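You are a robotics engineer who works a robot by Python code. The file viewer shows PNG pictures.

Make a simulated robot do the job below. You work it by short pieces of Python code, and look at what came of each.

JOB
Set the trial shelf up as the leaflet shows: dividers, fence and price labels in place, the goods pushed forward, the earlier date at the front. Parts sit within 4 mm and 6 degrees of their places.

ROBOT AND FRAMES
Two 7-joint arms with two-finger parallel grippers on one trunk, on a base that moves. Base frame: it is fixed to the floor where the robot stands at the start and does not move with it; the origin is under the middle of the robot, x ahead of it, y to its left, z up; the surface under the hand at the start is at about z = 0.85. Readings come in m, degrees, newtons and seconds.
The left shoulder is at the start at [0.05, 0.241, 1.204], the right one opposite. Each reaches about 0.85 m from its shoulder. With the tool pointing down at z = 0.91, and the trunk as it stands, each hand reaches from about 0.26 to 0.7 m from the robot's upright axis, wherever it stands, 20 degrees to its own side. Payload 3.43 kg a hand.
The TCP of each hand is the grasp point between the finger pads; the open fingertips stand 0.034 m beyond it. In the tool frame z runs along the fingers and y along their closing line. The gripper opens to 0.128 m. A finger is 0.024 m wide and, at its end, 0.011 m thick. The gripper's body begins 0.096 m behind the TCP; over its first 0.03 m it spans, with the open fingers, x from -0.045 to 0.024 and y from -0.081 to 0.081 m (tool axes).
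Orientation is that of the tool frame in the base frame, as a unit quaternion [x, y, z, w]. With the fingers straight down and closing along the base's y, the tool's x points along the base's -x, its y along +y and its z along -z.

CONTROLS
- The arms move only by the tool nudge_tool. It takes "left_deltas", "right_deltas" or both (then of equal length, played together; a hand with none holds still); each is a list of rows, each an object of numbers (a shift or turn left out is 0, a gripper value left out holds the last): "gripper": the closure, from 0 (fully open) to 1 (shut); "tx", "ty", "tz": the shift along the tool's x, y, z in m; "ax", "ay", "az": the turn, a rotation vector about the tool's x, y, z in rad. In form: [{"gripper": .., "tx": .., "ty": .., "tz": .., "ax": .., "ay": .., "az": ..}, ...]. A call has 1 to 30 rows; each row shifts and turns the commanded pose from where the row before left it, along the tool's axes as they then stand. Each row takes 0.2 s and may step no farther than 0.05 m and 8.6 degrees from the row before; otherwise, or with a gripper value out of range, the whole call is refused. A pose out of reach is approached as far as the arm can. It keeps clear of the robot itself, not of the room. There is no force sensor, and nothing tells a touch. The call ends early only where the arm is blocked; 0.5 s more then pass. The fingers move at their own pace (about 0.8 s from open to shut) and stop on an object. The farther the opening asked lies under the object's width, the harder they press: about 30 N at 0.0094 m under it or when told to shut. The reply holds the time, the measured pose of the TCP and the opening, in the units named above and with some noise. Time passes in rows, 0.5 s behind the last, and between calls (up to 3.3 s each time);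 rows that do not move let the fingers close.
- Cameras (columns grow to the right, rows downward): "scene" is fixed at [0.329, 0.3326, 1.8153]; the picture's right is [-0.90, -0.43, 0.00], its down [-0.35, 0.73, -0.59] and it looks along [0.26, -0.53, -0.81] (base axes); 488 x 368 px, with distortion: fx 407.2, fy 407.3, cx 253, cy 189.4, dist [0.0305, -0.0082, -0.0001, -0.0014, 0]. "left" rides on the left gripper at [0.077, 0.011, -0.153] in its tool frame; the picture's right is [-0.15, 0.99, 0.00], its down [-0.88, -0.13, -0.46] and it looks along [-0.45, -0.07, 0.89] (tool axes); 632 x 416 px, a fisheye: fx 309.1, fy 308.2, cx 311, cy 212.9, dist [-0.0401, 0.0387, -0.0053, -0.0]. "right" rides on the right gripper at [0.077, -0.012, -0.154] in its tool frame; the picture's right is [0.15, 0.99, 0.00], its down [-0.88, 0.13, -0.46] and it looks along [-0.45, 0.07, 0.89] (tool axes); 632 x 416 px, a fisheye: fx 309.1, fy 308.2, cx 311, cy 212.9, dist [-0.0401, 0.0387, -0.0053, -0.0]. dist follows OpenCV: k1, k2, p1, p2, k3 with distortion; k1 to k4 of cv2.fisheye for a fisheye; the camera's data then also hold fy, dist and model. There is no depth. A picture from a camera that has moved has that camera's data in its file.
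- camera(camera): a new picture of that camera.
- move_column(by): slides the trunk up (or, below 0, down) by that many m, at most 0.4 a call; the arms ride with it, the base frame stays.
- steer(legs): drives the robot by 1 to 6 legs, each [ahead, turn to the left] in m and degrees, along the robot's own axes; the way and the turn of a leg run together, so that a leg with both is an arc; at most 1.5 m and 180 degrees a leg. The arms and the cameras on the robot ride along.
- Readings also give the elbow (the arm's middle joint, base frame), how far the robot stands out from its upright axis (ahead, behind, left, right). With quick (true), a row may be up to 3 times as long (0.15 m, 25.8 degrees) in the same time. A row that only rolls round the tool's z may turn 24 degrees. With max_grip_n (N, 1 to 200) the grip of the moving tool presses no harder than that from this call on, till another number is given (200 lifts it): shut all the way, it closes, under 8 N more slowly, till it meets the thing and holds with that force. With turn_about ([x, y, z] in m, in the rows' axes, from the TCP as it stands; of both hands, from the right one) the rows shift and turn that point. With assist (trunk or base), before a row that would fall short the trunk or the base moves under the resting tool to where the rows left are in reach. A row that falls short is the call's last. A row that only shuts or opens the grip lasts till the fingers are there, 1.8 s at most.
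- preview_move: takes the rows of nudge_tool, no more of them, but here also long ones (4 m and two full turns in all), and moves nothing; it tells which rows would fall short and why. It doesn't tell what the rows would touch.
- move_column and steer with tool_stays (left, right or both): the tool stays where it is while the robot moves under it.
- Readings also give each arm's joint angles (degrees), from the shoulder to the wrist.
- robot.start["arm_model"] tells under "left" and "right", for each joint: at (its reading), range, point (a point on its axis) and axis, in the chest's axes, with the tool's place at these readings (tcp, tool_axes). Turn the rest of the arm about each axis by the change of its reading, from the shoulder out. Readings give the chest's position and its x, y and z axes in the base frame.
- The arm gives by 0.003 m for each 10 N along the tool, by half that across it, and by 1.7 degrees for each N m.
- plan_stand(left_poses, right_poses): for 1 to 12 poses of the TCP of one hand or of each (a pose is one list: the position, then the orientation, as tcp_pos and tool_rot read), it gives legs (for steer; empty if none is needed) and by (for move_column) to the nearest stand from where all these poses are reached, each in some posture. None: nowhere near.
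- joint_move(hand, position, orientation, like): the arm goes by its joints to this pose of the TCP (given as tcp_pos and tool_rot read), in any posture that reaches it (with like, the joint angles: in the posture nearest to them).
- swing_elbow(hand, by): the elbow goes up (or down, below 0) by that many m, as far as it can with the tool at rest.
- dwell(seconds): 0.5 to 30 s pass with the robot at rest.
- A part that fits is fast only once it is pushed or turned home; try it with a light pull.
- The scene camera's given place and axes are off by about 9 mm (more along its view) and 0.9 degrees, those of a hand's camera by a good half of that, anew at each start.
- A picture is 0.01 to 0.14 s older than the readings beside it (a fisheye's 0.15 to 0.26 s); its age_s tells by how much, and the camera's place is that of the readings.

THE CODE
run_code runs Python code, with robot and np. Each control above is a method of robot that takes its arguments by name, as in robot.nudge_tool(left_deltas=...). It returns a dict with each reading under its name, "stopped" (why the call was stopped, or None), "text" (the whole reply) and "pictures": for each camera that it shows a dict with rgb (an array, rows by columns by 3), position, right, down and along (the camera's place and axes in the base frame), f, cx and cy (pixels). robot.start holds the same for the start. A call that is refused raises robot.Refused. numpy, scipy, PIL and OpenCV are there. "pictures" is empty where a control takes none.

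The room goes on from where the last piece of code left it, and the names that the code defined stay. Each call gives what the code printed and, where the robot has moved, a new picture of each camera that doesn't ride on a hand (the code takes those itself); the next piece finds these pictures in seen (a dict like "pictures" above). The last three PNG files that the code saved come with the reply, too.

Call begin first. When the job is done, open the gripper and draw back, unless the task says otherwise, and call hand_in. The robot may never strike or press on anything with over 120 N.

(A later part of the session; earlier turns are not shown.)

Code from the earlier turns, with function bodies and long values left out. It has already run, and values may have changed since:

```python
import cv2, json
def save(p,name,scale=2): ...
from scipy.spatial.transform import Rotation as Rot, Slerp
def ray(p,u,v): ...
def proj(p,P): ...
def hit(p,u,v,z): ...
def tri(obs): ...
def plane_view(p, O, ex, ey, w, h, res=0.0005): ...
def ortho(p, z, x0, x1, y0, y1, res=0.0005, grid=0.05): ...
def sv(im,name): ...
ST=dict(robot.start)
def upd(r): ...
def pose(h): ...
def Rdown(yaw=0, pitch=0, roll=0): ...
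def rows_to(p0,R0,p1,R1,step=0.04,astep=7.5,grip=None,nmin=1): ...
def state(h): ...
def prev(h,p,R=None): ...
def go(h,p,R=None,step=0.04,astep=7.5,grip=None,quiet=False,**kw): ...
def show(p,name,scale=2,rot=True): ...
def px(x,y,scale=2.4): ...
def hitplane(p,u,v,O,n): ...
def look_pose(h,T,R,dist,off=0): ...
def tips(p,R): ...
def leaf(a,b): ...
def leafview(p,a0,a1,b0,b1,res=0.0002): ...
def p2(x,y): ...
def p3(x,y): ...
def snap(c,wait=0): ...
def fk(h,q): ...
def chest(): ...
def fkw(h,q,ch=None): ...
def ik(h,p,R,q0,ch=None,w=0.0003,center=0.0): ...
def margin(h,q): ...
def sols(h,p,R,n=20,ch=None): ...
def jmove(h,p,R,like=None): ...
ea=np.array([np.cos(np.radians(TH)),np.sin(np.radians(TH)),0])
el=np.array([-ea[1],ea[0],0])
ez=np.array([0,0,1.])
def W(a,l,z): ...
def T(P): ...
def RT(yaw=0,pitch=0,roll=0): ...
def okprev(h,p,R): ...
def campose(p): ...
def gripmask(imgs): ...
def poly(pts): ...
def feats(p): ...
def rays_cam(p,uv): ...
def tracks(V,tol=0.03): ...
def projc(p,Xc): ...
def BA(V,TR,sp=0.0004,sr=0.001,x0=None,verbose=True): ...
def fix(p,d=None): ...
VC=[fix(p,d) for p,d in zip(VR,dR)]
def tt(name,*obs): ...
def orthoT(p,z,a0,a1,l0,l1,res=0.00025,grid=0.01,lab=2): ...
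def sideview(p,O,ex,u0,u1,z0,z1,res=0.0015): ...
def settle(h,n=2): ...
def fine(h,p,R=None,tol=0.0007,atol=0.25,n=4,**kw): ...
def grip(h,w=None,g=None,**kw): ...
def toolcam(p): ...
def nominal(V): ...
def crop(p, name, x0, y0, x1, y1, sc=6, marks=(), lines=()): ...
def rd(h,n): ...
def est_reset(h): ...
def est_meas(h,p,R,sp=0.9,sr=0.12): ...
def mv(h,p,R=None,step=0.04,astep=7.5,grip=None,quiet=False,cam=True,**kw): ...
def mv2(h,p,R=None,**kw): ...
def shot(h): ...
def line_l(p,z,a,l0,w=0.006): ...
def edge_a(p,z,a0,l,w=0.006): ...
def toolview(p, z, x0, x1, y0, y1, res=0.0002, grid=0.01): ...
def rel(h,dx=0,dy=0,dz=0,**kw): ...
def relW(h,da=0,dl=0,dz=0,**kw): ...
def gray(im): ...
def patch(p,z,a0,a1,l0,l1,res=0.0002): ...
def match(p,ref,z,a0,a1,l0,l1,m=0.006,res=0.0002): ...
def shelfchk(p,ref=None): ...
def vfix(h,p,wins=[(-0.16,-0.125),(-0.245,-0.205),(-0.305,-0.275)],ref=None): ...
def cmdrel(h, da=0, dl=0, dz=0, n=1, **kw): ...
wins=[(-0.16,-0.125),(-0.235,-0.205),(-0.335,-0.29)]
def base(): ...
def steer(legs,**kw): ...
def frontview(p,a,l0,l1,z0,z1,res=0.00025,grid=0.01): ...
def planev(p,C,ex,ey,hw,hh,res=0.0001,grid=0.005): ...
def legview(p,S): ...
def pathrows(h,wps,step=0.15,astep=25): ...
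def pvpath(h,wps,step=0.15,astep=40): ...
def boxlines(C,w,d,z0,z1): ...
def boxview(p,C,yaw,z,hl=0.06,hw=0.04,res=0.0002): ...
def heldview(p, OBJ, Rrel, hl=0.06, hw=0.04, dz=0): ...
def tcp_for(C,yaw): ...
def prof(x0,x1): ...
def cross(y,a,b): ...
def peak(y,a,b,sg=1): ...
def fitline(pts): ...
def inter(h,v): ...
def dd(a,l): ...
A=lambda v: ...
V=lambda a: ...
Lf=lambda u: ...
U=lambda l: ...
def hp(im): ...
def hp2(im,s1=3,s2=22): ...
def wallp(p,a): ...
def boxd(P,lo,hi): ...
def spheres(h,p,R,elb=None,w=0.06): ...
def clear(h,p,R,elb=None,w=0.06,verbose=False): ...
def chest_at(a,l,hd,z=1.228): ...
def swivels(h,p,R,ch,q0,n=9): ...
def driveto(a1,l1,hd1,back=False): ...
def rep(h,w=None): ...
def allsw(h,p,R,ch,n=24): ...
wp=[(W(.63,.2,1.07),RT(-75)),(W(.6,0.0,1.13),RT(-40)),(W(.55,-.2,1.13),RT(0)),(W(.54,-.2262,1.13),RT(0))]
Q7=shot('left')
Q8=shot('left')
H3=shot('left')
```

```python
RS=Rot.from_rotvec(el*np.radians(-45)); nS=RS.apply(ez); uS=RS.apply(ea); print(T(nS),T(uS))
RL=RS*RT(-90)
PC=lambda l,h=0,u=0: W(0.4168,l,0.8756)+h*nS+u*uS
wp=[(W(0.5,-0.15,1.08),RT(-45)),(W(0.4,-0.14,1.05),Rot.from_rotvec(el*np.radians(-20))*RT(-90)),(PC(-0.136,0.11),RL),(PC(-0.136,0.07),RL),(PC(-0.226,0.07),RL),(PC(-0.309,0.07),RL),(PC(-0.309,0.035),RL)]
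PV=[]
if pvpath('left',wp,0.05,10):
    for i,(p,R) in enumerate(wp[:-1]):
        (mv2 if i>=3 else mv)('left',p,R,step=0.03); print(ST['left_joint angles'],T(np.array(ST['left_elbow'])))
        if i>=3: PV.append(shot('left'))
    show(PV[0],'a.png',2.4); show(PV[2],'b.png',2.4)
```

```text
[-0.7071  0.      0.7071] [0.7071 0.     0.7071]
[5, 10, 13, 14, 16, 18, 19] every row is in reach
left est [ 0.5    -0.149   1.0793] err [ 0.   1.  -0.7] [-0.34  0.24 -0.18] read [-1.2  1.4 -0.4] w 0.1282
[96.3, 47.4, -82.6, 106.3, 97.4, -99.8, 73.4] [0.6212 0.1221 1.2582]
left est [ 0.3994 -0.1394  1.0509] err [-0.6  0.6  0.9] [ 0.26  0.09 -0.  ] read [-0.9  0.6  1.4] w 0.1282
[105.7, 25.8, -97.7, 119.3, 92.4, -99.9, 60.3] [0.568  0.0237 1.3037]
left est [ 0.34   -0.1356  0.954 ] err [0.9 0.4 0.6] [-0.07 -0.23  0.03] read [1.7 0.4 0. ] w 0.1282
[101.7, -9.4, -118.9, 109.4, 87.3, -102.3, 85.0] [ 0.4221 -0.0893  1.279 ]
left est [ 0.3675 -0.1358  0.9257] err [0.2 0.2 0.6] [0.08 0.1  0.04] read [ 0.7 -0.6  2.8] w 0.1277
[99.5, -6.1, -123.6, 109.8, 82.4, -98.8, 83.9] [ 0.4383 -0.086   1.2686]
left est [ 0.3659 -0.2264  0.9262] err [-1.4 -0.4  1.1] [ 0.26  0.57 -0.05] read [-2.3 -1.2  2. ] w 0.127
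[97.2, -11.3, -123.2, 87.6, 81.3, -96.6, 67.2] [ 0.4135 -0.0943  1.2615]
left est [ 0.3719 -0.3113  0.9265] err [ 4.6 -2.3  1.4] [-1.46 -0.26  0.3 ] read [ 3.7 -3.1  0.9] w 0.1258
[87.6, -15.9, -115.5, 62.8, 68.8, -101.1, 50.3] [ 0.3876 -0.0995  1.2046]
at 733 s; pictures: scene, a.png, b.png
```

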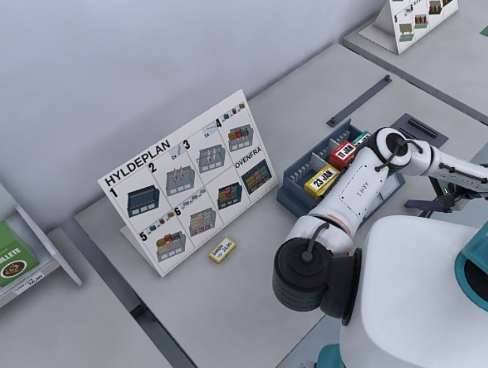

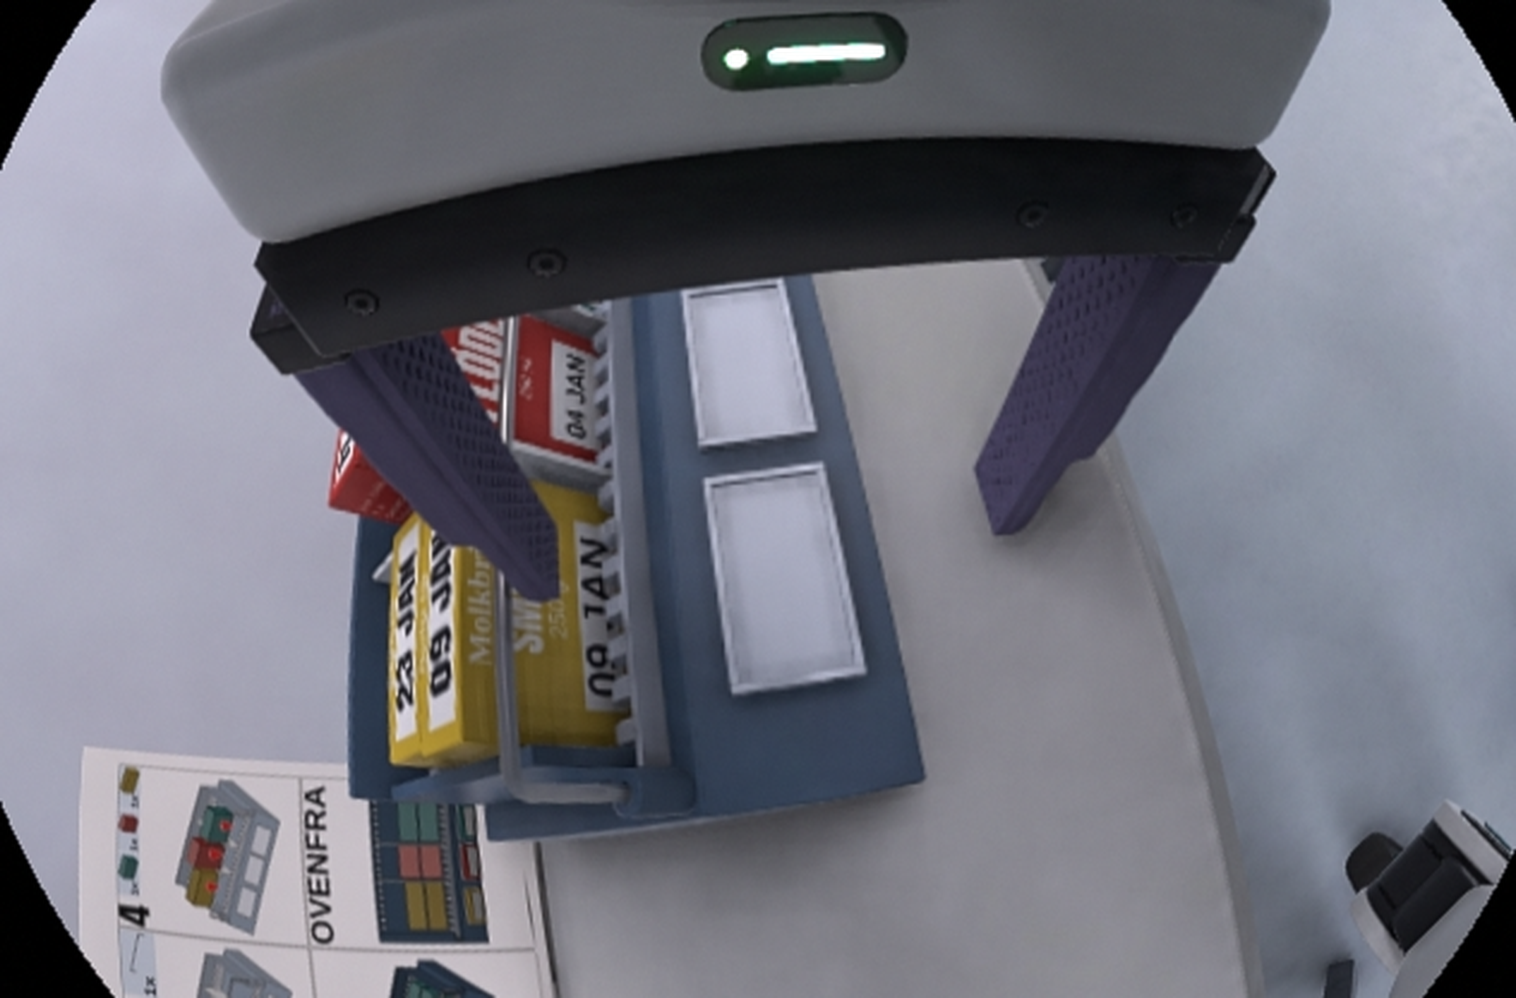

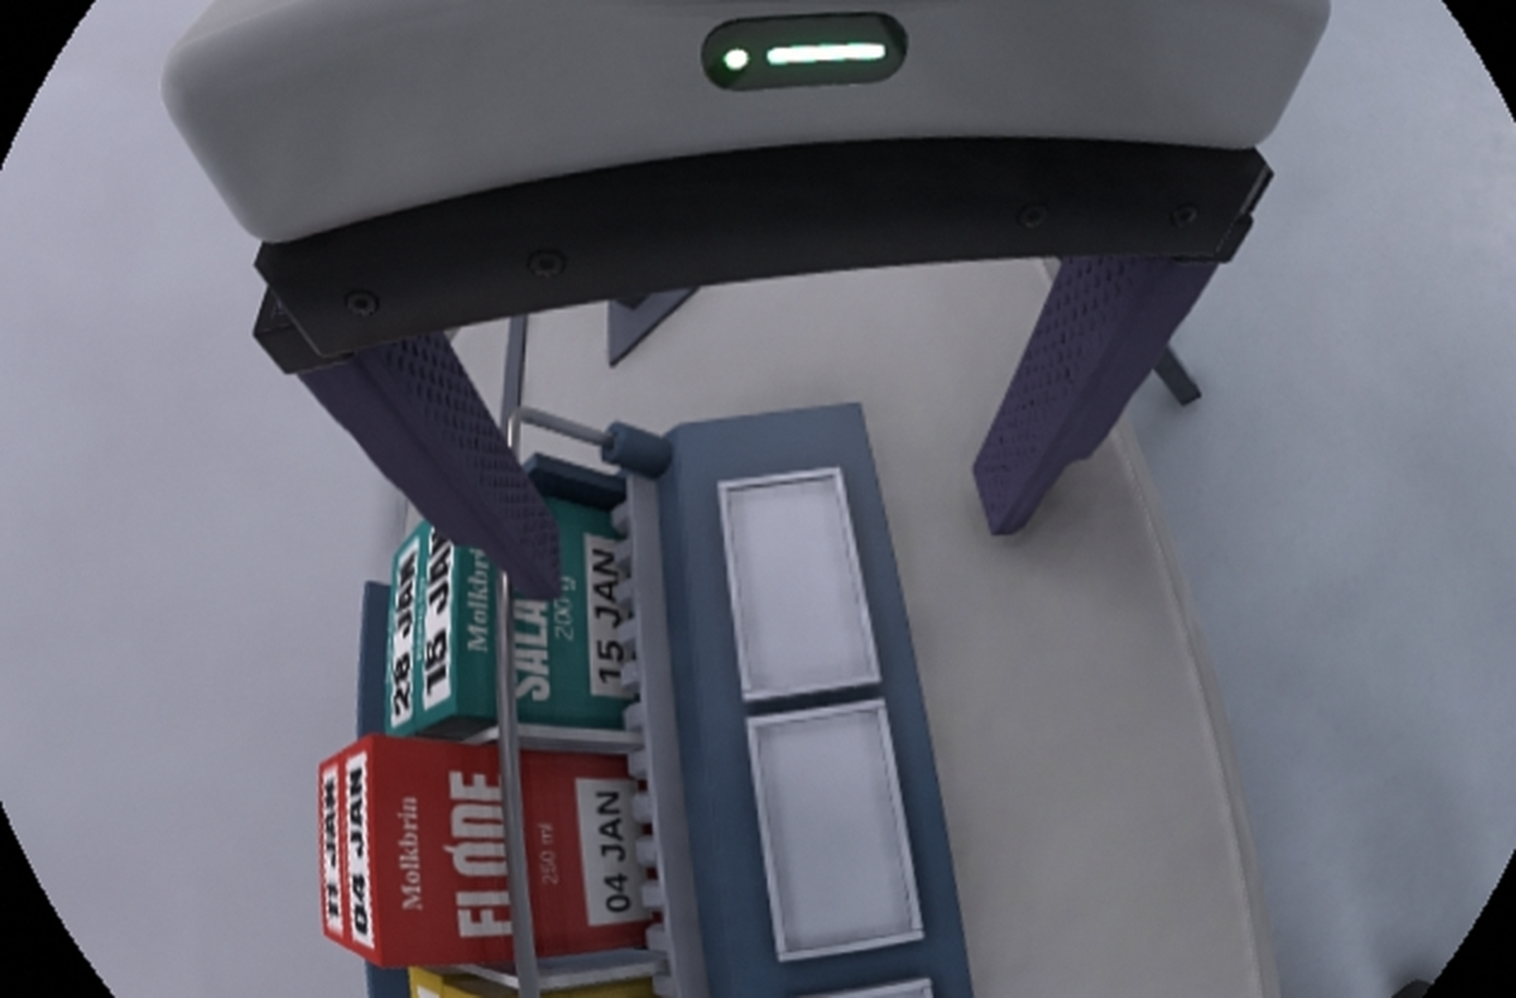

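```python
relW('left',da=-0.01,dz=0.03,step=0.01)
grip('left',w=0.06)
mv2('left',PC(-0.27,0.085),RL); PV2=[shot('left')]
mv2('left',PC(-0.19,0.085),RL); PV2.append(shot('left'))
mv2('left',PC(-0.136,0.085),RL); PV2.append(shot('left'))
print(ST['left_joint angles'],T(pose('right')[0]))
def slopev(p,h,l0=-0.36,l1=-0.08,res=0.0002,hu=0.03):
    im=plane_view(p,PC(l1,h,hu),-el,-uS,l1-l0,2*hu,res).copy()
    for j in range(int(np.ceil(l0/.005)),int(l1/.005)+1):
        c=int(round((l1-j*.005)/res))
        if j%4==0: cv2.putText(im,'%d'%(j*5),(c-16,10),0,0.4,(255,0,0),1)
        for i in range(-5,6):
            if j%2==0: cv2.circle(im,(c,int(round((hu-i*.005)/res))),1,(255,0,0) if i else (255,255,0),-1)
    return im
sv(np.vstack([slopev(p,0.005) for p in (PV2[0],PV2[1],PV2[2],VC[9],VC[10])]),'a.png')
```

```text
left est [ 0.3592 -0.3115  0.9518] err [-2.7 -0.2 -4.7] [-0.87  0.1   0.11] read [-1.7  0.2 -5. ] w 0.128
grip 0.0598 
left est [ 0.3567 -0.2705  0.9354] err [-0.  -0.5 -0.3] [-0.01 -0.01  0.01] read [-0.2 -2.1 -0.2] w 0.0598
left est [ 0.3573 -0.1896  0.9359] err [0.6 0.4 0.2] [-0.04  0.03  0.  ] read [1.5 1.4 1.9] w 0.0598
left est [ 0.3567 -0.136   0.9359] err [-0.  -0.   0.2] [-0.02 -0.09 -0.04] read [0.  0.8 1.2] w 0.0598
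[99.1, -6.8, -120.9, 109.5, 83.2, -102.0, 84.1] [ 0.063  -0.3706  1.1549]
at 746 s; pictures: scene, a.png
```

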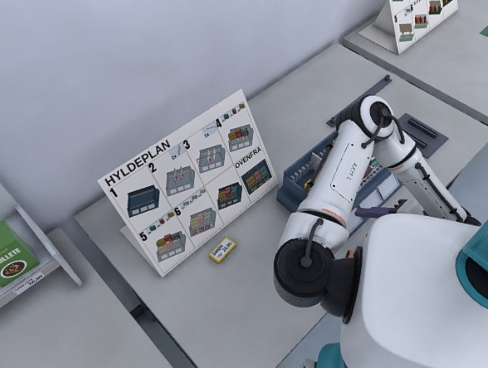

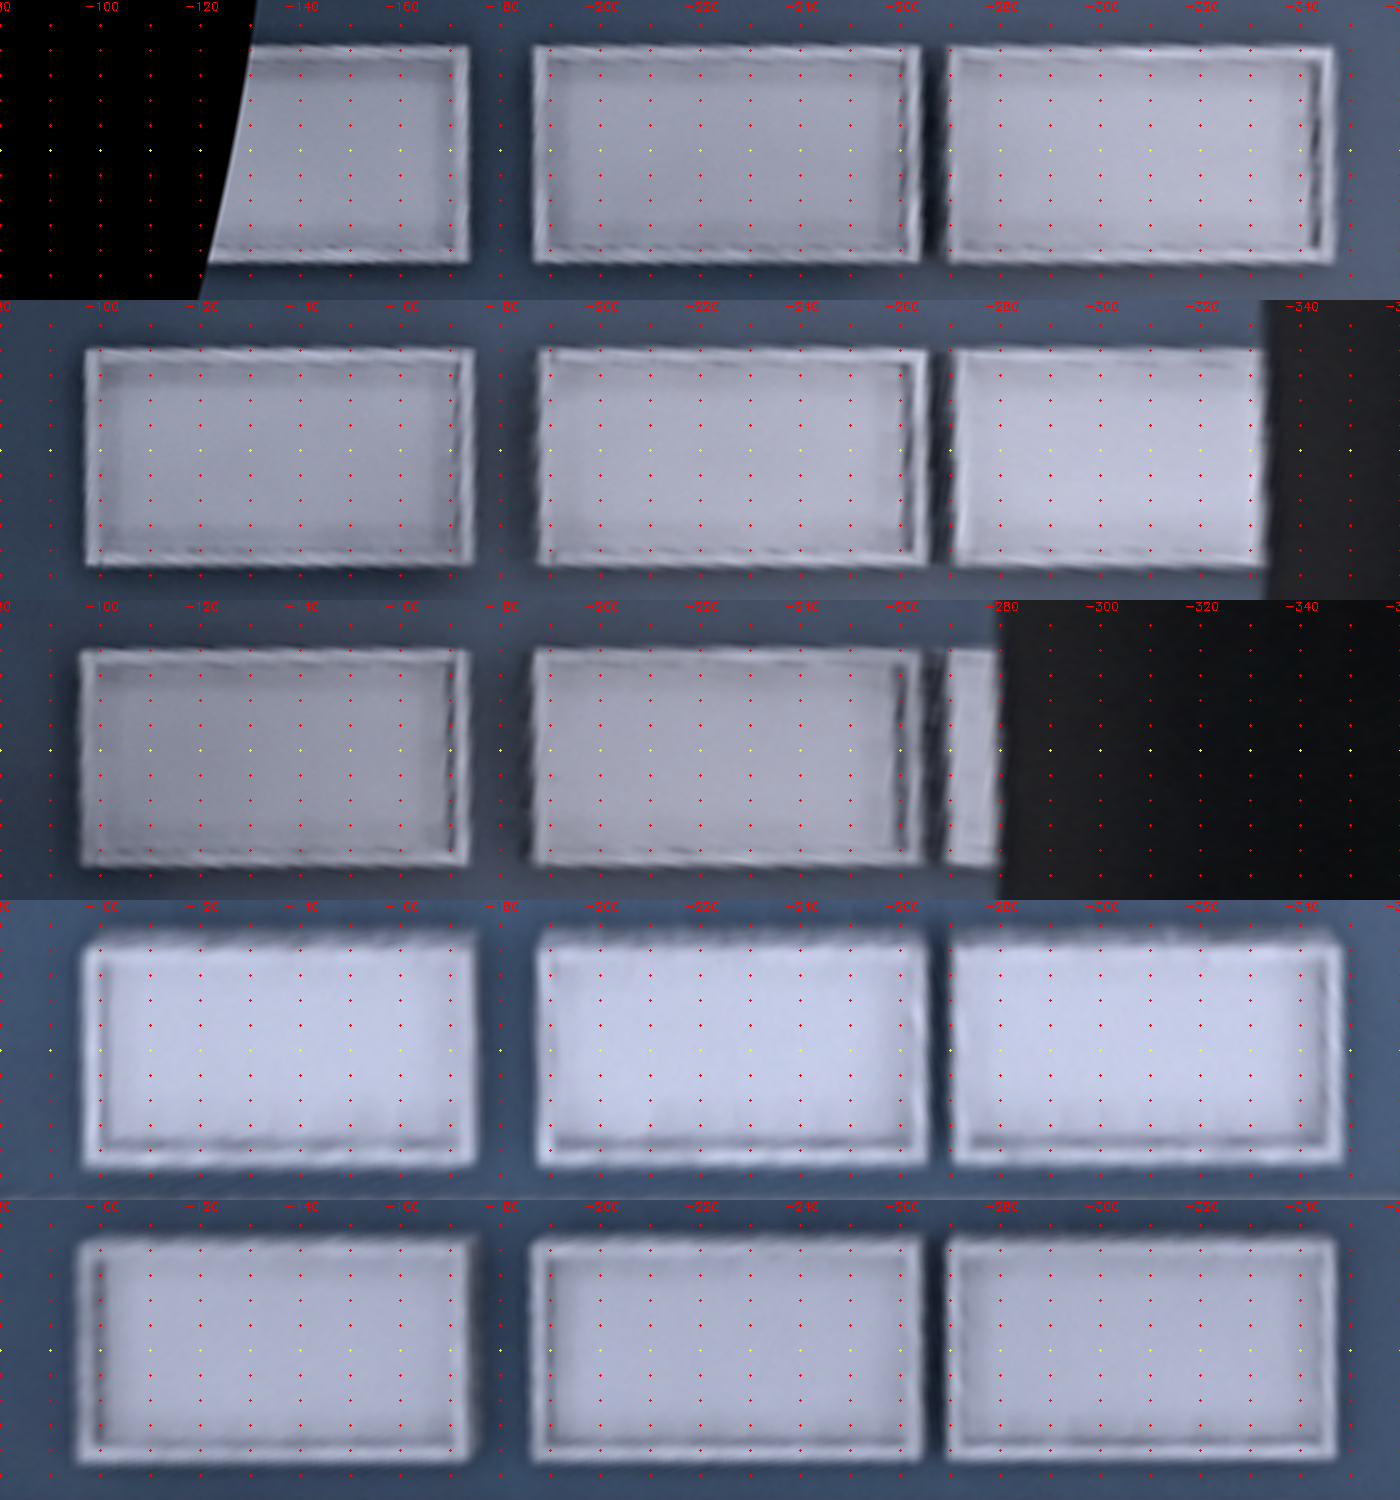

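```python
import inspect
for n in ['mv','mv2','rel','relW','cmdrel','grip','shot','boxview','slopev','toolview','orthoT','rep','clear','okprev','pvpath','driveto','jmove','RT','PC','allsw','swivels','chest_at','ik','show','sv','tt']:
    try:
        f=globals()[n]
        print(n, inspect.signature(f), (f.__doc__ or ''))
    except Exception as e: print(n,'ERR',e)
print(base()); print(T(pose('left')[0]))
```

```text
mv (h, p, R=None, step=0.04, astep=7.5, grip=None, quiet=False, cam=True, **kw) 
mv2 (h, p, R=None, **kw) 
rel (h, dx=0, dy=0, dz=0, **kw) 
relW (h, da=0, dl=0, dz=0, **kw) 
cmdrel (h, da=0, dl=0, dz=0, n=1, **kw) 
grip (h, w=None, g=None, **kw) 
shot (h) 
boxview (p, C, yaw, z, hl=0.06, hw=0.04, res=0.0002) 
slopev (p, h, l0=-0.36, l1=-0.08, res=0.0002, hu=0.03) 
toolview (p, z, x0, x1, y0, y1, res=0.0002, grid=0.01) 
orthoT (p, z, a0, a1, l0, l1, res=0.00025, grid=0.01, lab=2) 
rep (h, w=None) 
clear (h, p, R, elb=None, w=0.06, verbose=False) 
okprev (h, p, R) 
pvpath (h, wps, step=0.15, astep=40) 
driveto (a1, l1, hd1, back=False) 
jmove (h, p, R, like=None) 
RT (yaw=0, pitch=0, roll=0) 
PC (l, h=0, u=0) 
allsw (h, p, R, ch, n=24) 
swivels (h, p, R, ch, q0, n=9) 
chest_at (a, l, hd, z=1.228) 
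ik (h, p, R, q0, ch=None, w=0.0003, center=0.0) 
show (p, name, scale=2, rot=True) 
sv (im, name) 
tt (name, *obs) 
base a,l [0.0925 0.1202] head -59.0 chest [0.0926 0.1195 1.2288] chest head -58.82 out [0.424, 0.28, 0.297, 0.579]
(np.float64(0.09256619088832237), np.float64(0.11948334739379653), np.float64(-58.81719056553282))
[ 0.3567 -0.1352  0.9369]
at 746 s; pictures: none, as the robot has not moved
```

```python
est_reset('left')
mv('left',PC(-0.136,0.16),RL)
rep('left')
Ry=RT(-82.5)
wps=[(W(0.40,0.05,1.08),RT(-85,0,0)),(W(0.56,0.156,1.02),Ry),(W(0.597,0.156,0.93),Ry),(W(0.597,0.156,0.889),Ry)]
print(pvpath('left',wps))
for p,R in wps: print(clear('left',p,R,w=0.05))
S=snap('scene'); sv(S['rgb'],'scene.png') if False else None
```

```text
left est [ 0.3012 -0.135   0.9878] err [-2.4  1.  -0.9] [ 0.18  0.1  -0.08] read [-2.   1.1 -1.2] w 0.0598
   tcp [ 0.3012 -0.135   0.9878] elb [ 0.396 -0.093  1.299] j [106.5, -13.9, -112.3, 107.8, 95.1, -105.4, 85.2] chest z 1.222 {'leaf': (324, 'finger'), 'wall': (531, 'forearm'), 'nb': (621, 'forearm'), 'shelf': (35, 'finger')}
[2, 4, 5, 6] left hand would fall short: row 2, 3, 4, 5, 6 (row 2: joint 4 at its end (1 is at the shoulder); short by 0.083 m and 16.0 degrees; another posture of the arm reaches the last pose; with assist the robot looks for a place from which the rows are in reach)
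False
{'leaf': (277, 'finger'), 'wall': (509, 'body'), 'nb': (428, 'cam'), 'shelf': (107, 'finger')}
{'leaf': (108, 'finger'), 'wall': (348, 'body'), 'nb': (252, 'cam'), 'shelf': (198, 'finger')}
{'leaf': (32, 'finger'), 'wall': (311, 'body'), 'nb': (203, 'cam'), 'shelf': (168, 'body')}
{'leaf': (12, 'finger'), 'wall': (311, 'body'), 'nb': (195, 'cam'), 'shelf': (166, 'body')}
at 747 s; pictures: scene
```

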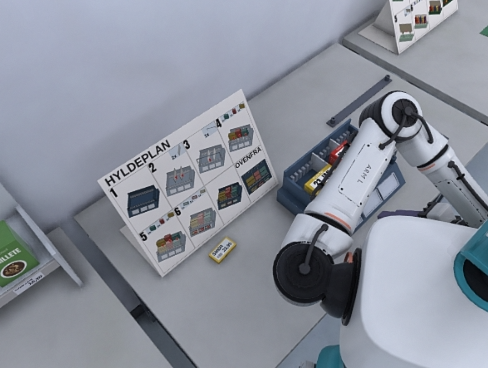

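```python
print(okprev('left',W(0.597,0.156,0.889),Ry))
print(okprev('left',W(0.597,0.156,0.93),Ry))
print(okprev('left',W(0.597,0.156,0.98),Ry))
wps=[(W(0.36,-0.135,1.08),RT(-90,0,0)),(W(0.56,-0.10,1.06),Ry),(W(0.58,0.05,0.96),Ry),(W(0.597,0.156,0.93),Ry),(W(0.597,0.156,0.889),Ry)]
print(pvpath('left',wps))
for p,R in wps: print(clear('left',p,R,w=0.05))
print(robot.start['arm_model']['left'])
```

```text
left hand would fall short: row 4, 5, 6, 7, 8, 9 (row 4: joint 4 at its end (1 is at the shoulder); short by 0.008 m and 1.0 degrees; another posture of the arm reaches the last pose; with assist the robot looks for a place from which the rows are in reach)
False
left hand would fall short: row 4, 5, 6, 7, 8, 9 (row 4: joint 4 at its end (1 is at the shoulder); short by 0.013 m and 1.0 degrees; another posture of the arm reaches the last pose; with assist the robot looks for a place from which the rows are in reach)
False
left hand would fall short: row 4, 5, 6, 7, 8, 9 (row 4: joint 4 at its end (1 is at the shoulder); short by 0.021 m and 2.0 degrees; another posture of the arm reaches the last pose; with assist the robot looks for a place from which the rows are in reach)
False
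[2, 4, 6, 7, 8] every row is in reach
True
{'leaf': (314, 'finger'), 'wall': (551, 'body'), 'nb': (590, 'cam'), 'shelf': (45, 'finger')}
{'leaf': (128, 'finger'), 'wall': (348, 'body'), 'nb': (489, 'cam'), 'shelf': (25, 'finger')}
{'leaf': (61, 'finger'), 'wall': (328, 'body'), 'nb': (314, 'cam'), 'shelf': (82, 'body')}
{'leaf': (32, 'finger'), 'wall': (311, 'body'), 'nb': (203, 'cam'), 'shelf': (168, 'body')}
{'leaf': (12, 'finger'), 'wall': (311, 'body'), 'nb': (195, 'cam'), 'shelf': (166, 'body')}
{'at': [121.7, 12.12, -92.21, 93.59, 121.21, -92.58, 81.58], 'range': [[-66.0, 170.0], [-23.0, 147.0], [-147.0, 147.0], [2.0, 144.0], [-164.0, 164.0], [-115.0, 115.0], [-172.0, 172.0]], 'point': [[0.05, 0.1767, 0.0], [0.05, 0.2411, 0.0], [0.1274, 0.2607, 0.0478], [0.3118, 0.2867, 0.1608], [0.3428, 0.1948, 0.1755], [0.3726, -0.0068, 0.1847], [0.3726, -0.0068, 0.1297]], 'axis': [[0.0, -1.0, 0.0], [-0.5255, 0.0, 0.8508], [-0.8318, -0.21, -0.5138], [0.5182, 0.0378, -0.8544], [-0.1464, 0.9882, -0.0451], [-0.9892, -0.1466, 0.0], [0.0, 0.0001, 1.0]], 'slides': [False, False, False, False, False, False, False], 'tcp': [0.3726, -0.0068, -0.0513], 'tool_axes': [[-1.0, -0.0001, 0.0], [-0.0001, 1.0, -0.0001], [0.0, -0.0001, -1.0]]}
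at 747 s; pictures: scene
```

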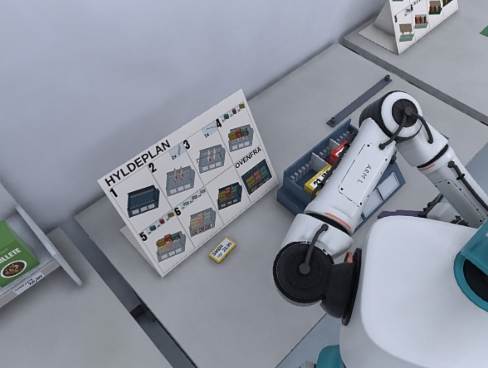

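```python
mv('left',W(0.33,-0.135,1.09),RT(-90,0,0)); rep('left')
mv('left',W(0.56,-0.10,1.09),Ry); rep('left')
mv('left',W(0.575,0.05,1.0),Ry); rep('left')
grip('left',w=0.05)
mv('left',W(0.59,0.156,0.95),Ry); rep('left')
p=shot('left'); show(p,'a.png')
sv(boxview(p,(0.597,0.156),97.5,0.862),'b.png')
```

```text
left est [ 0.3323 -0.1352  1.0895] err [ 2.3 -0.2 -0.5] [-0.46 -0.05 -0.05] read [ 1.6 -0.4 -0.2] w 0.0598
   tcp [ 0.3323 -0.1352  1.0895] elb [0.574 0.045 1.327] j [110.8, 28.8, -92.0, 118.0, 109.4, -88.6, 57.3] chest z 1.2257 {'leaf': (253, 'forearm'), 'wall': (353, 'forearm'), 'nb': (445, 'forearm'), 'shelf': (57, 'finger')}
left est [ 0.5595 -0.1002  1.0881] err [-0.5 -0.2 -1.9] [0.38 0.18 0.12] read [-0.3 -0.9 -3. ] w 0.0598
   tcp [ 0.5595 -0.1002  1.0881] elb [0.63  0.19  1.281] j [108.9, 58.7, -95.8, 106.9, 102.8, -97.3, 25.0] chest z 1.2255 {'leaf': (138, 'finger'), 'wall': (297, 'forearm'), 'nb': (290, 'forearm'), 'shelf': (53, 'finger')}
left est [0.5758 0.049  1.0001] err [ 0.8 -1.   0.1] [ 0.13 -0.18  0.19] read [ 1.6 -1.4  0.1] w 0.0598
   tcp [0.5758 0.049  1.0001] elb [0.599 0.349 1.226] j [101.0, 90.8, -98.9, 130.2, 91.1, -91.9, 15.9] chest z 1.2255 {'leaf': (81, 'finger'), 'wall': (328, 'forearm'), 'nb': (138, 'forearm'), 'shelf': (90, 'finger')}
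grip 0.0497 
left est [0.5906 0.1566 0.9499] err [ 0.6  0.6 -0.1] [ 0.03  0.1  -0.37] read [1.3 0.7 1. ] w 0.0497
   tcp [0.5906 0.1566 0.9499] elb [0.514 0.447 1.201] j [97.9, 115.2, -104.4, 134.5, 82.7, -87.2, -4.1] chest z 1.223 {'leaf': (47, 'finger'), 'wall': (318, 'body'), 'nb': (115, 'forearm'), 'shelf': (173, 'body')}
at 756 s; pictures: scene, a.png, b.png
```

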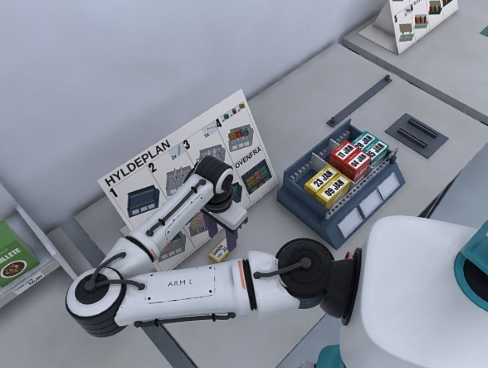

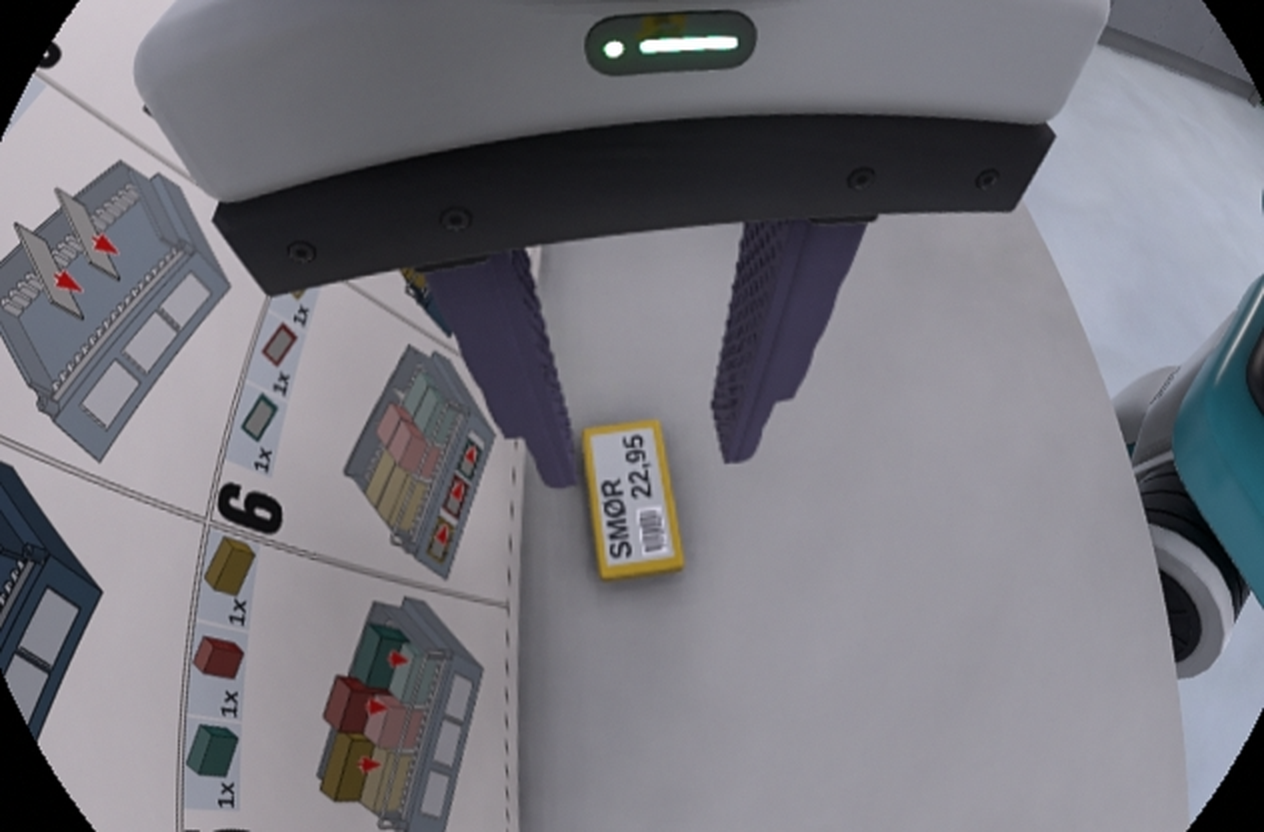

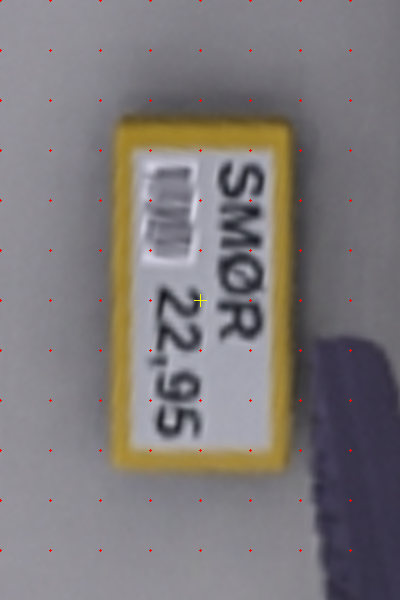

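```python
pA=p
mv('left',W(0.59,0.10,0.93),Ry); rep('left')
pB=shot('left')
mv('left',W(0.59,0.205,0.93),Ry); rep('left')
pC=shot('left')
import PIL.Image as I
for z in (0.860,0.862,0.864):
    ims=[np.array(boxview(q,(0.5978,0.156),96.8,z,hl=0.05,hw=0.03)) for q in (pB,pA,pC)]
    sv(np.hstack(ims),f'z{int(z*1000)}.png')
```

```text
left est [0.5901 0.1006 0.9298] err [ 0.1  0.6 -0.2] [-0.23 -0.03  0.07] read [ 0.5  0.4 -0.2] w 0.0497
   tcp [0.5901 0.1006 0.9298] elb [0.567 0.399 1.212] j [96.1, 101.9, -108.2, 131.2, 80.8, -81.4, 6.7] chest z 1.223 {'leaf': (38, 'finger'), 'wall': (319, 'body'), 'nb': (108, 'forearm'), 'shelf': (114, 'body')}
left est [0.5894 0.2032 0.9316] err [-0.6 -1.8  1.6] [ 0.1  -0.24  0.14] read [-1.4 -2.4  1.9] w 0.0497
   tcp [0.5894 0.2032 0.9316] elb [0.466 0.476 1.198] j [95.2, 125.2, -105.4, 135.5, 79.7, -84.5, -12.3] chest z 1.2219 {'leaf': (39, 'finger'), 'wall': (319, 'body'), 'nb': (148, 'forearm'), 'shelf': (215, 'body')}
at 759 s; pictures: scene, z860.png, z862.png, z864.png
```

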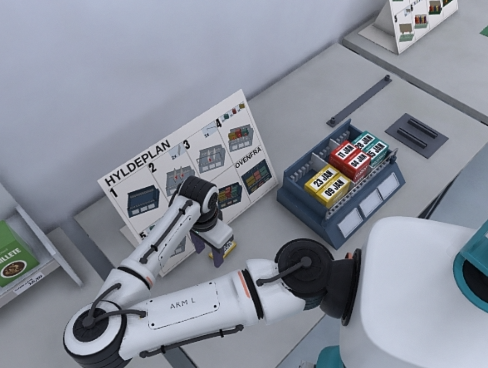

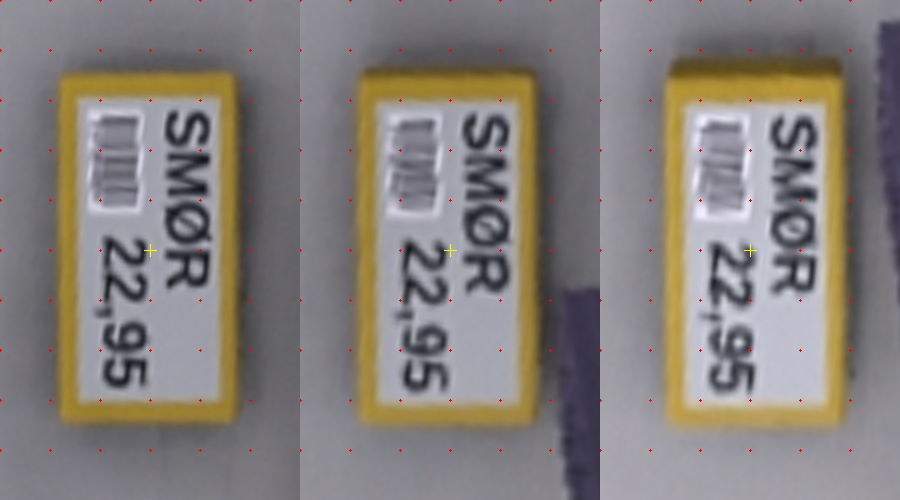

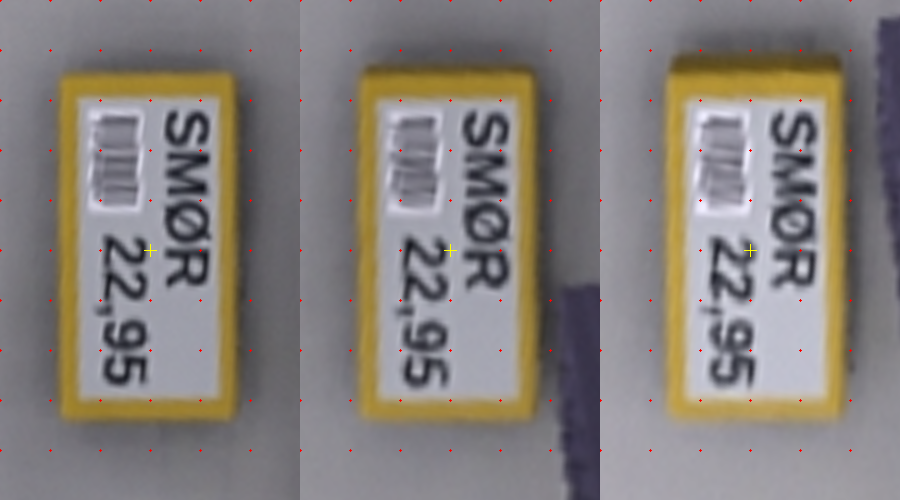

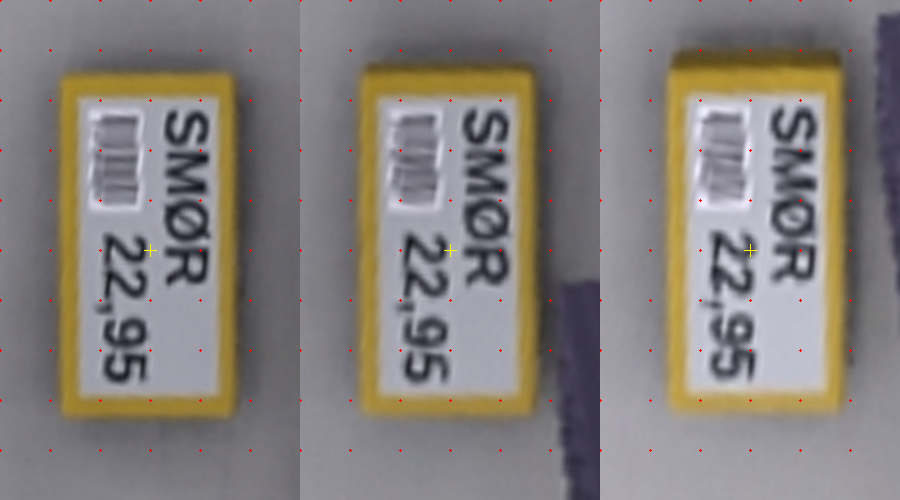

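```python
Ry=RT(-83.2)
mv('left',W(0.5975,0.1565,0.93),Ry)
grip('left',w=0.047)
mv2('left',W(0.5975,0.1565,0.905),Ry); rep('left')
p=shot('left'); sv(boxview(p,(0.5978,0.156),96.8,0.862,hl=0.05,hw=0.04),'b0.png')
mv2('left',W(0.5975,0.1565,0.891),Ry); rep('left')
p=shot('left'); show(p,'a.png'); sv(boxview(p,(0.5978,0.156),96.8,0.862,hl=0.05,hw=0.04),'b.png')
```

```text
left est [0.5968 0.1574 0.93  ] err [-0.7  0.9  0. ] [ 0.   -0.02 -0.1 ] read [-1.1  0.8 -0.3] w 0.0497
grip 0.0468 
left est [0.5978 0.1561 0.9047] err [ 0.3 -0.4 -0.3] [-0.03  0.   -0.04] read [ 0.2 -1.6  0.1] w 0.0468
   tcp [0.5978 0.1561 0.9047] elb [0.521 0.439 1.209] j [97.3, 112.7, -115.8, 130.6, 75.3, -77.5, -4.4] chest z 1.2317 {'leaf': (20, 'finger'), 'wall': (311, 'body'), 'nb': (113, 'forearm'), 'shelf': (167, 'body')}
left est [0.5977 0.1564 0.891 ] err [ 0.2 -0.1  0. ] [-0.01  0.01 -0.04] read [0.2 0.6 0.5] w 0.0468
   tcp [0.5977 0.1564 0.891 ] elb [0.529 0.437 1.212] j [96.2, 111.8, -117.9, 129.7, 73.7, -74.6, -3.8] chest z 1.2317 {'leaf': (14, 'finger'), 'wall': (311, 'body'), 'nb': (108, 'forearm'), 'shelf': (167, 'body')}
at 765 s; pictures: scene, b0.png, a.png, b.png
```

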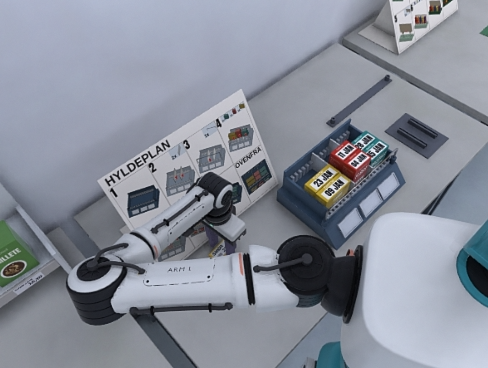

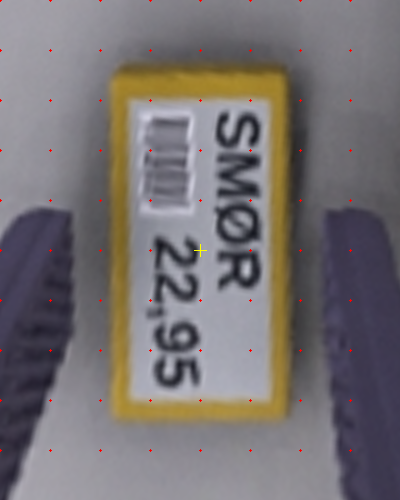

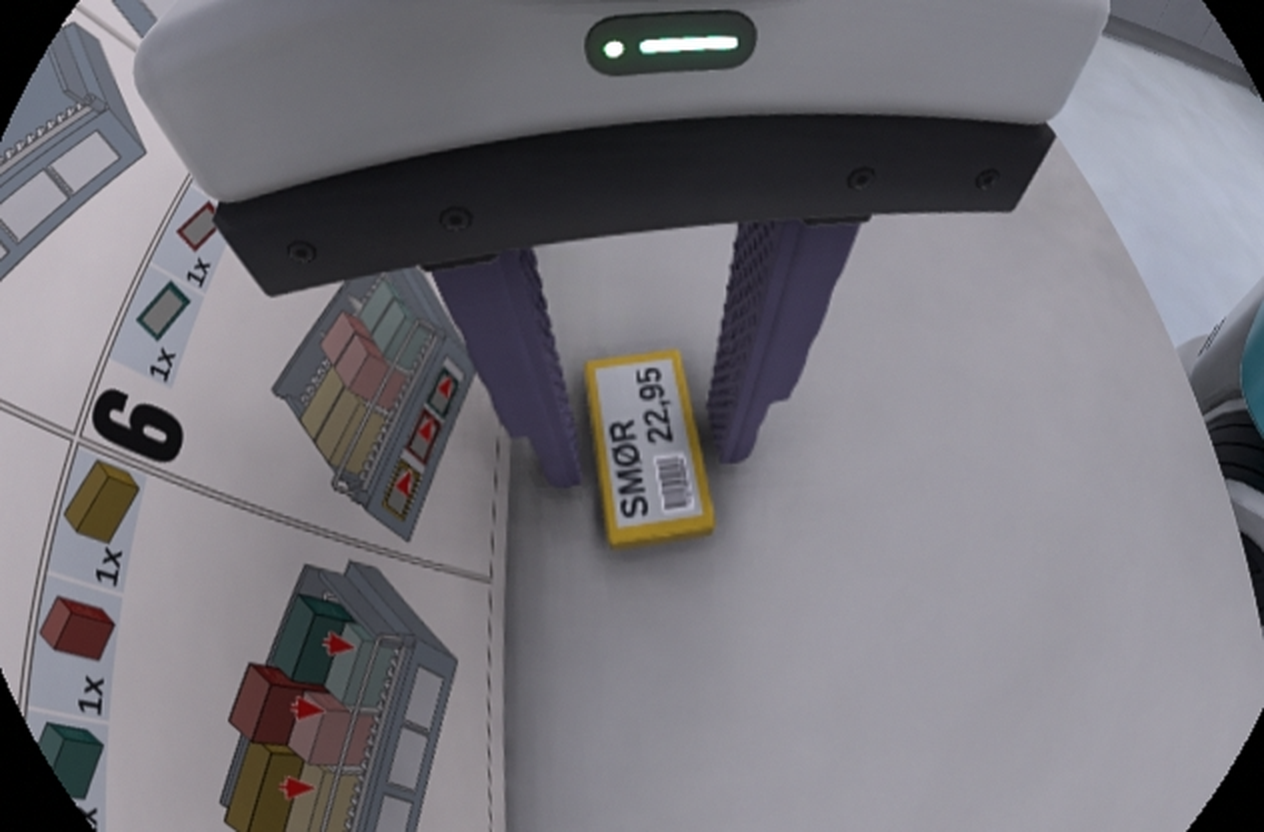

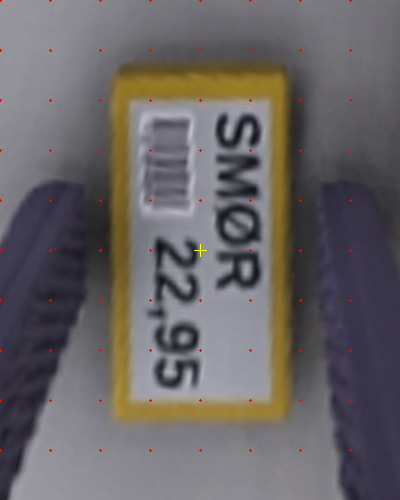

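```python
grip('left',g=1.0,max_grip_n=15)
p0=shot('left')
mv('left',W(0.5945,0.1565,0.925),Ry); rep('left')
p=shot('left'); show(p,'a.png')
sv(np.hstack([np.array(toolview(q,0.029,-0.05,0.05,-0.035,0.035)) for q in (p0,p)]),'b.png')
```

```text
grip 0.035 
left est [0.5945 0.1567 0.924 ] err [ 0.   0.2 -1. ] [-0.    0.02 -0.07] read [ 0.2  0.3 -2.6] w 0.035
   tcp [0.5945 0.1567 0.924 ] elb [0.52  0.442 1.208] j [96.4, 114.1, -110.2, 132.7, 78.3, -81.2, -4.5] chest z 1.2269 {'leaf': (38, 'finger'), 'wall': (314, 'body'), 'nb': (113, 'forearm'), 'shelf': (168, 'body')}
at 768 s; pictures: scene, a.png, b.png
```

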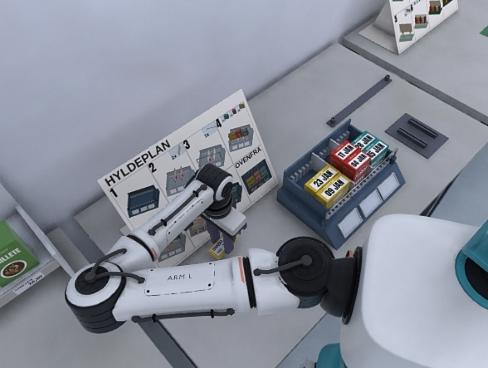

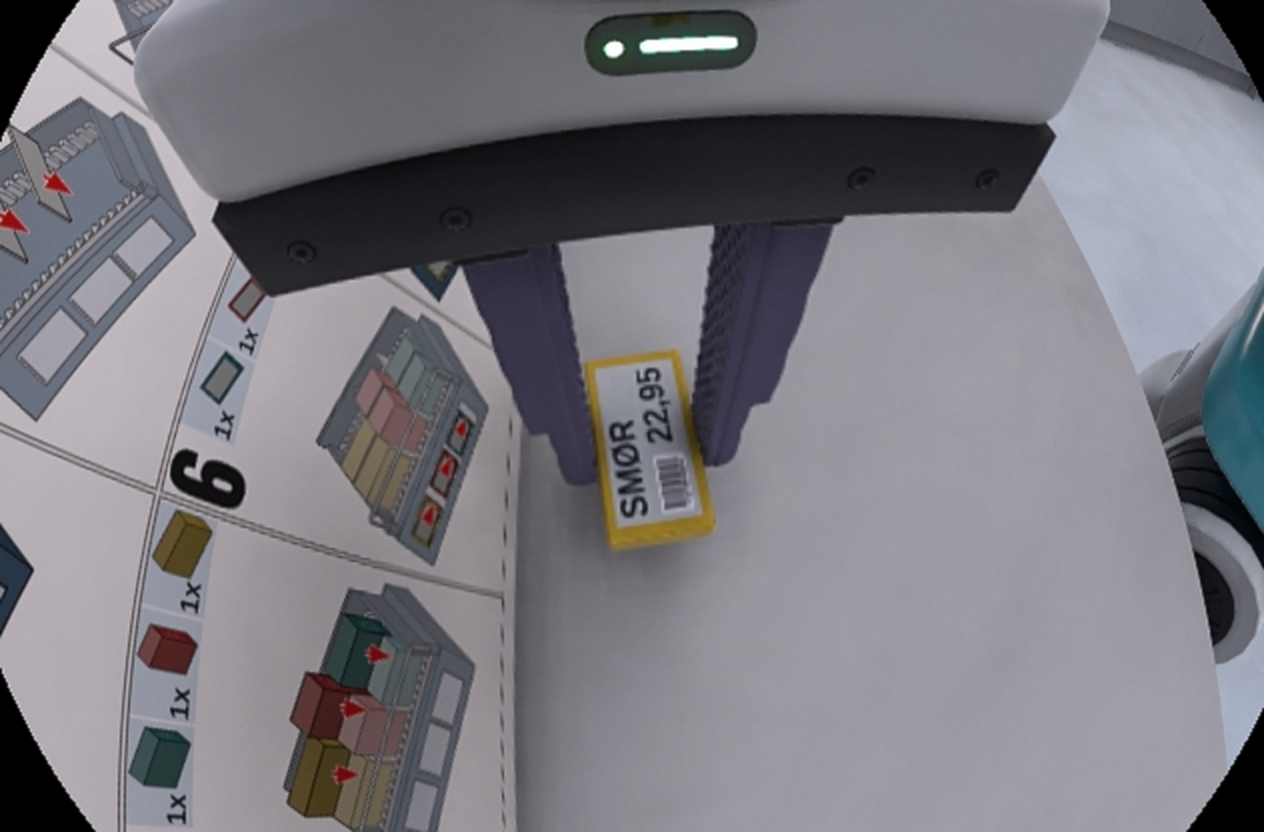

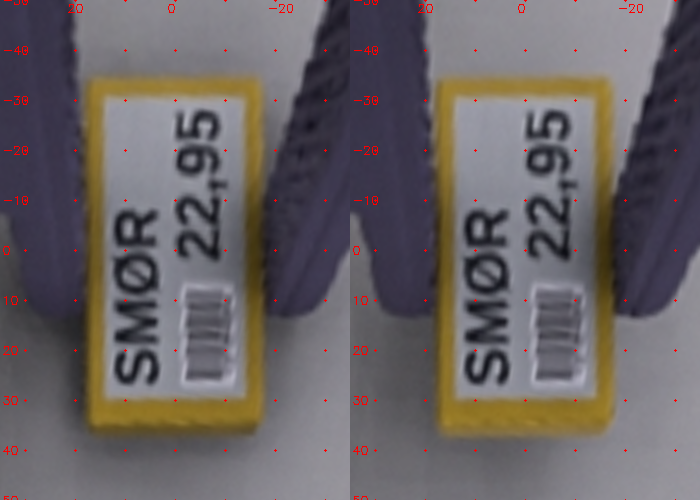

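```python
wps=[(W(0.58,0.09,1.02),Ry),(W(0.57,0.02,1.09),Ry),(W(0.54,-0.12,1.10),Ry),(W(0.33,-0.135,1.10),RT(-90)),(PC(-0.136,0.16),RL),(PC(-0.136,0.075),RL)]
if pvpath('left',wps):
    for q,R in wps:
        mv('left',q,R,step=0.03,astep=6); rep('left')
p=shot('left'); show(p,'a.png'); sv(slopev(p,0.005,-0.2,-0.08),'b.png')
sv(toolview(p,0.029,-0.05,0.05,-0.035,0.035),'c.png')
```

```text
[1, 2, 3, 5, 7, 8] every row is in reach
left est [0.58   0.0905 1.0184] err [ 0.   0.5 -1.6] [0.   0.06 0.31] read [ 1.4 -0.1 -1.2] w 0.035
   tcp [0.58   0.0905 1.0184] elb [0.572 0.389 1.219] j [101.9, 99.9, -94.4, 132.9, 93.5, -96.6, 9.4] chest z 1.2269 {'leaf': (97, 'finger'), 'wall': (328, 'body'), 'nb': (113, 'forearm'), 'shelf': (134, 'finger')}
left est [0.5709 0.0195 1.0911] err [ 0.9 -0.5  1.1] [ 0.12 -0.06 -0.04] read [ 1.5 -0.3  2.2] w 0.035
   tcp [0.5709 0.0195 1.0911] elb [0.616 0.305 1.246] j [106.2, 81.8, -86.3, 124.1, 103.4, -105.0, 19.7] chest z 1.2269 {'leaf': (140, 'finger'), 'wall': (311, 'forearm'), 'nb': (176, 'forearm'), 'shelf': (85, 'finger')}
left est [ 0.5389 -0.1201  1.1015] err [-1.1 -0.1  1.5] [-0.1   0.09 -0.12] read [-1.7 -1.8  1.7] w 0.035
   tcp [ 0.5389 -0.1201  1.1015] elb [0.625 0.164 1.286] j [107.7, 54.1, -92.0, 105.6, 103.4, -98.8, 27.9] chest z 1.226 {'leaf': (175, 'finger'), 'wall': (302, 'forearm'), 'nb': (317, 'forearm'), 'shelf': (66, 'finger')}
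left est [ 0.3299 -0.1353  1.1002] err [-0.1 -0.3  0.2] [-0.03 -0.06  0.35] read [ 0.4 -0.6 -0.1] w 0.035
   tcp [ 0.3299 -0.1353  1.1002] elb [0.575 0.039 1.32 ] j [109.6, 28.4, -88.9, 116.9, 110.0, -91.4, 58.2] chest z 1.2267 {'leaf': (248, 'forearm'), 'wall': (352, 'forearm'), 'nb': (450, 'forearm'), 'shelf': (72, 'finger')}
left est [ 0.3052 -0.1363  0.99  ] err [ 1.5 -0.3  1.2] [-0.11  0.12 -0.09] read [ 2.  -0.3  1.1] w 0.035
   tcp [ 0.3052 -0.1363  0.99  ] elb [ 0.384 -0.09   1.323] j [110.9, -15.1, -115.2, 108.1, 97.6, -100.3, 84.6] chest z 1.226 {'leaf': (326, 'finger'), 'wall': (543, 'forearm'), 'nb': (630, 'forearm'), 'shelf': (40, 'finger')}
left est [ 0.3629 -0.1357  0.9293] err [-0.8  0.3  0.7] [-0.1   0.15 -0.08] read [-0.3 -0.4  1.2] w 0.035
   tcp [ 0.3629 -0.1357  0.9293] elb [ 0.414 -0.089  1.297] j [105.7, -10.5, -126.9, 110.1, 87.8, -92.4, 84.8] chest z 1.2263 {'leaf': (251, 'finger'), 'wall': (513, 'forearm'), 'nb': (609, 'forearm'), 'shelf': (-1, 'finger')}
at 781 s; pictures: scene, a.png, b.png, c.png
```

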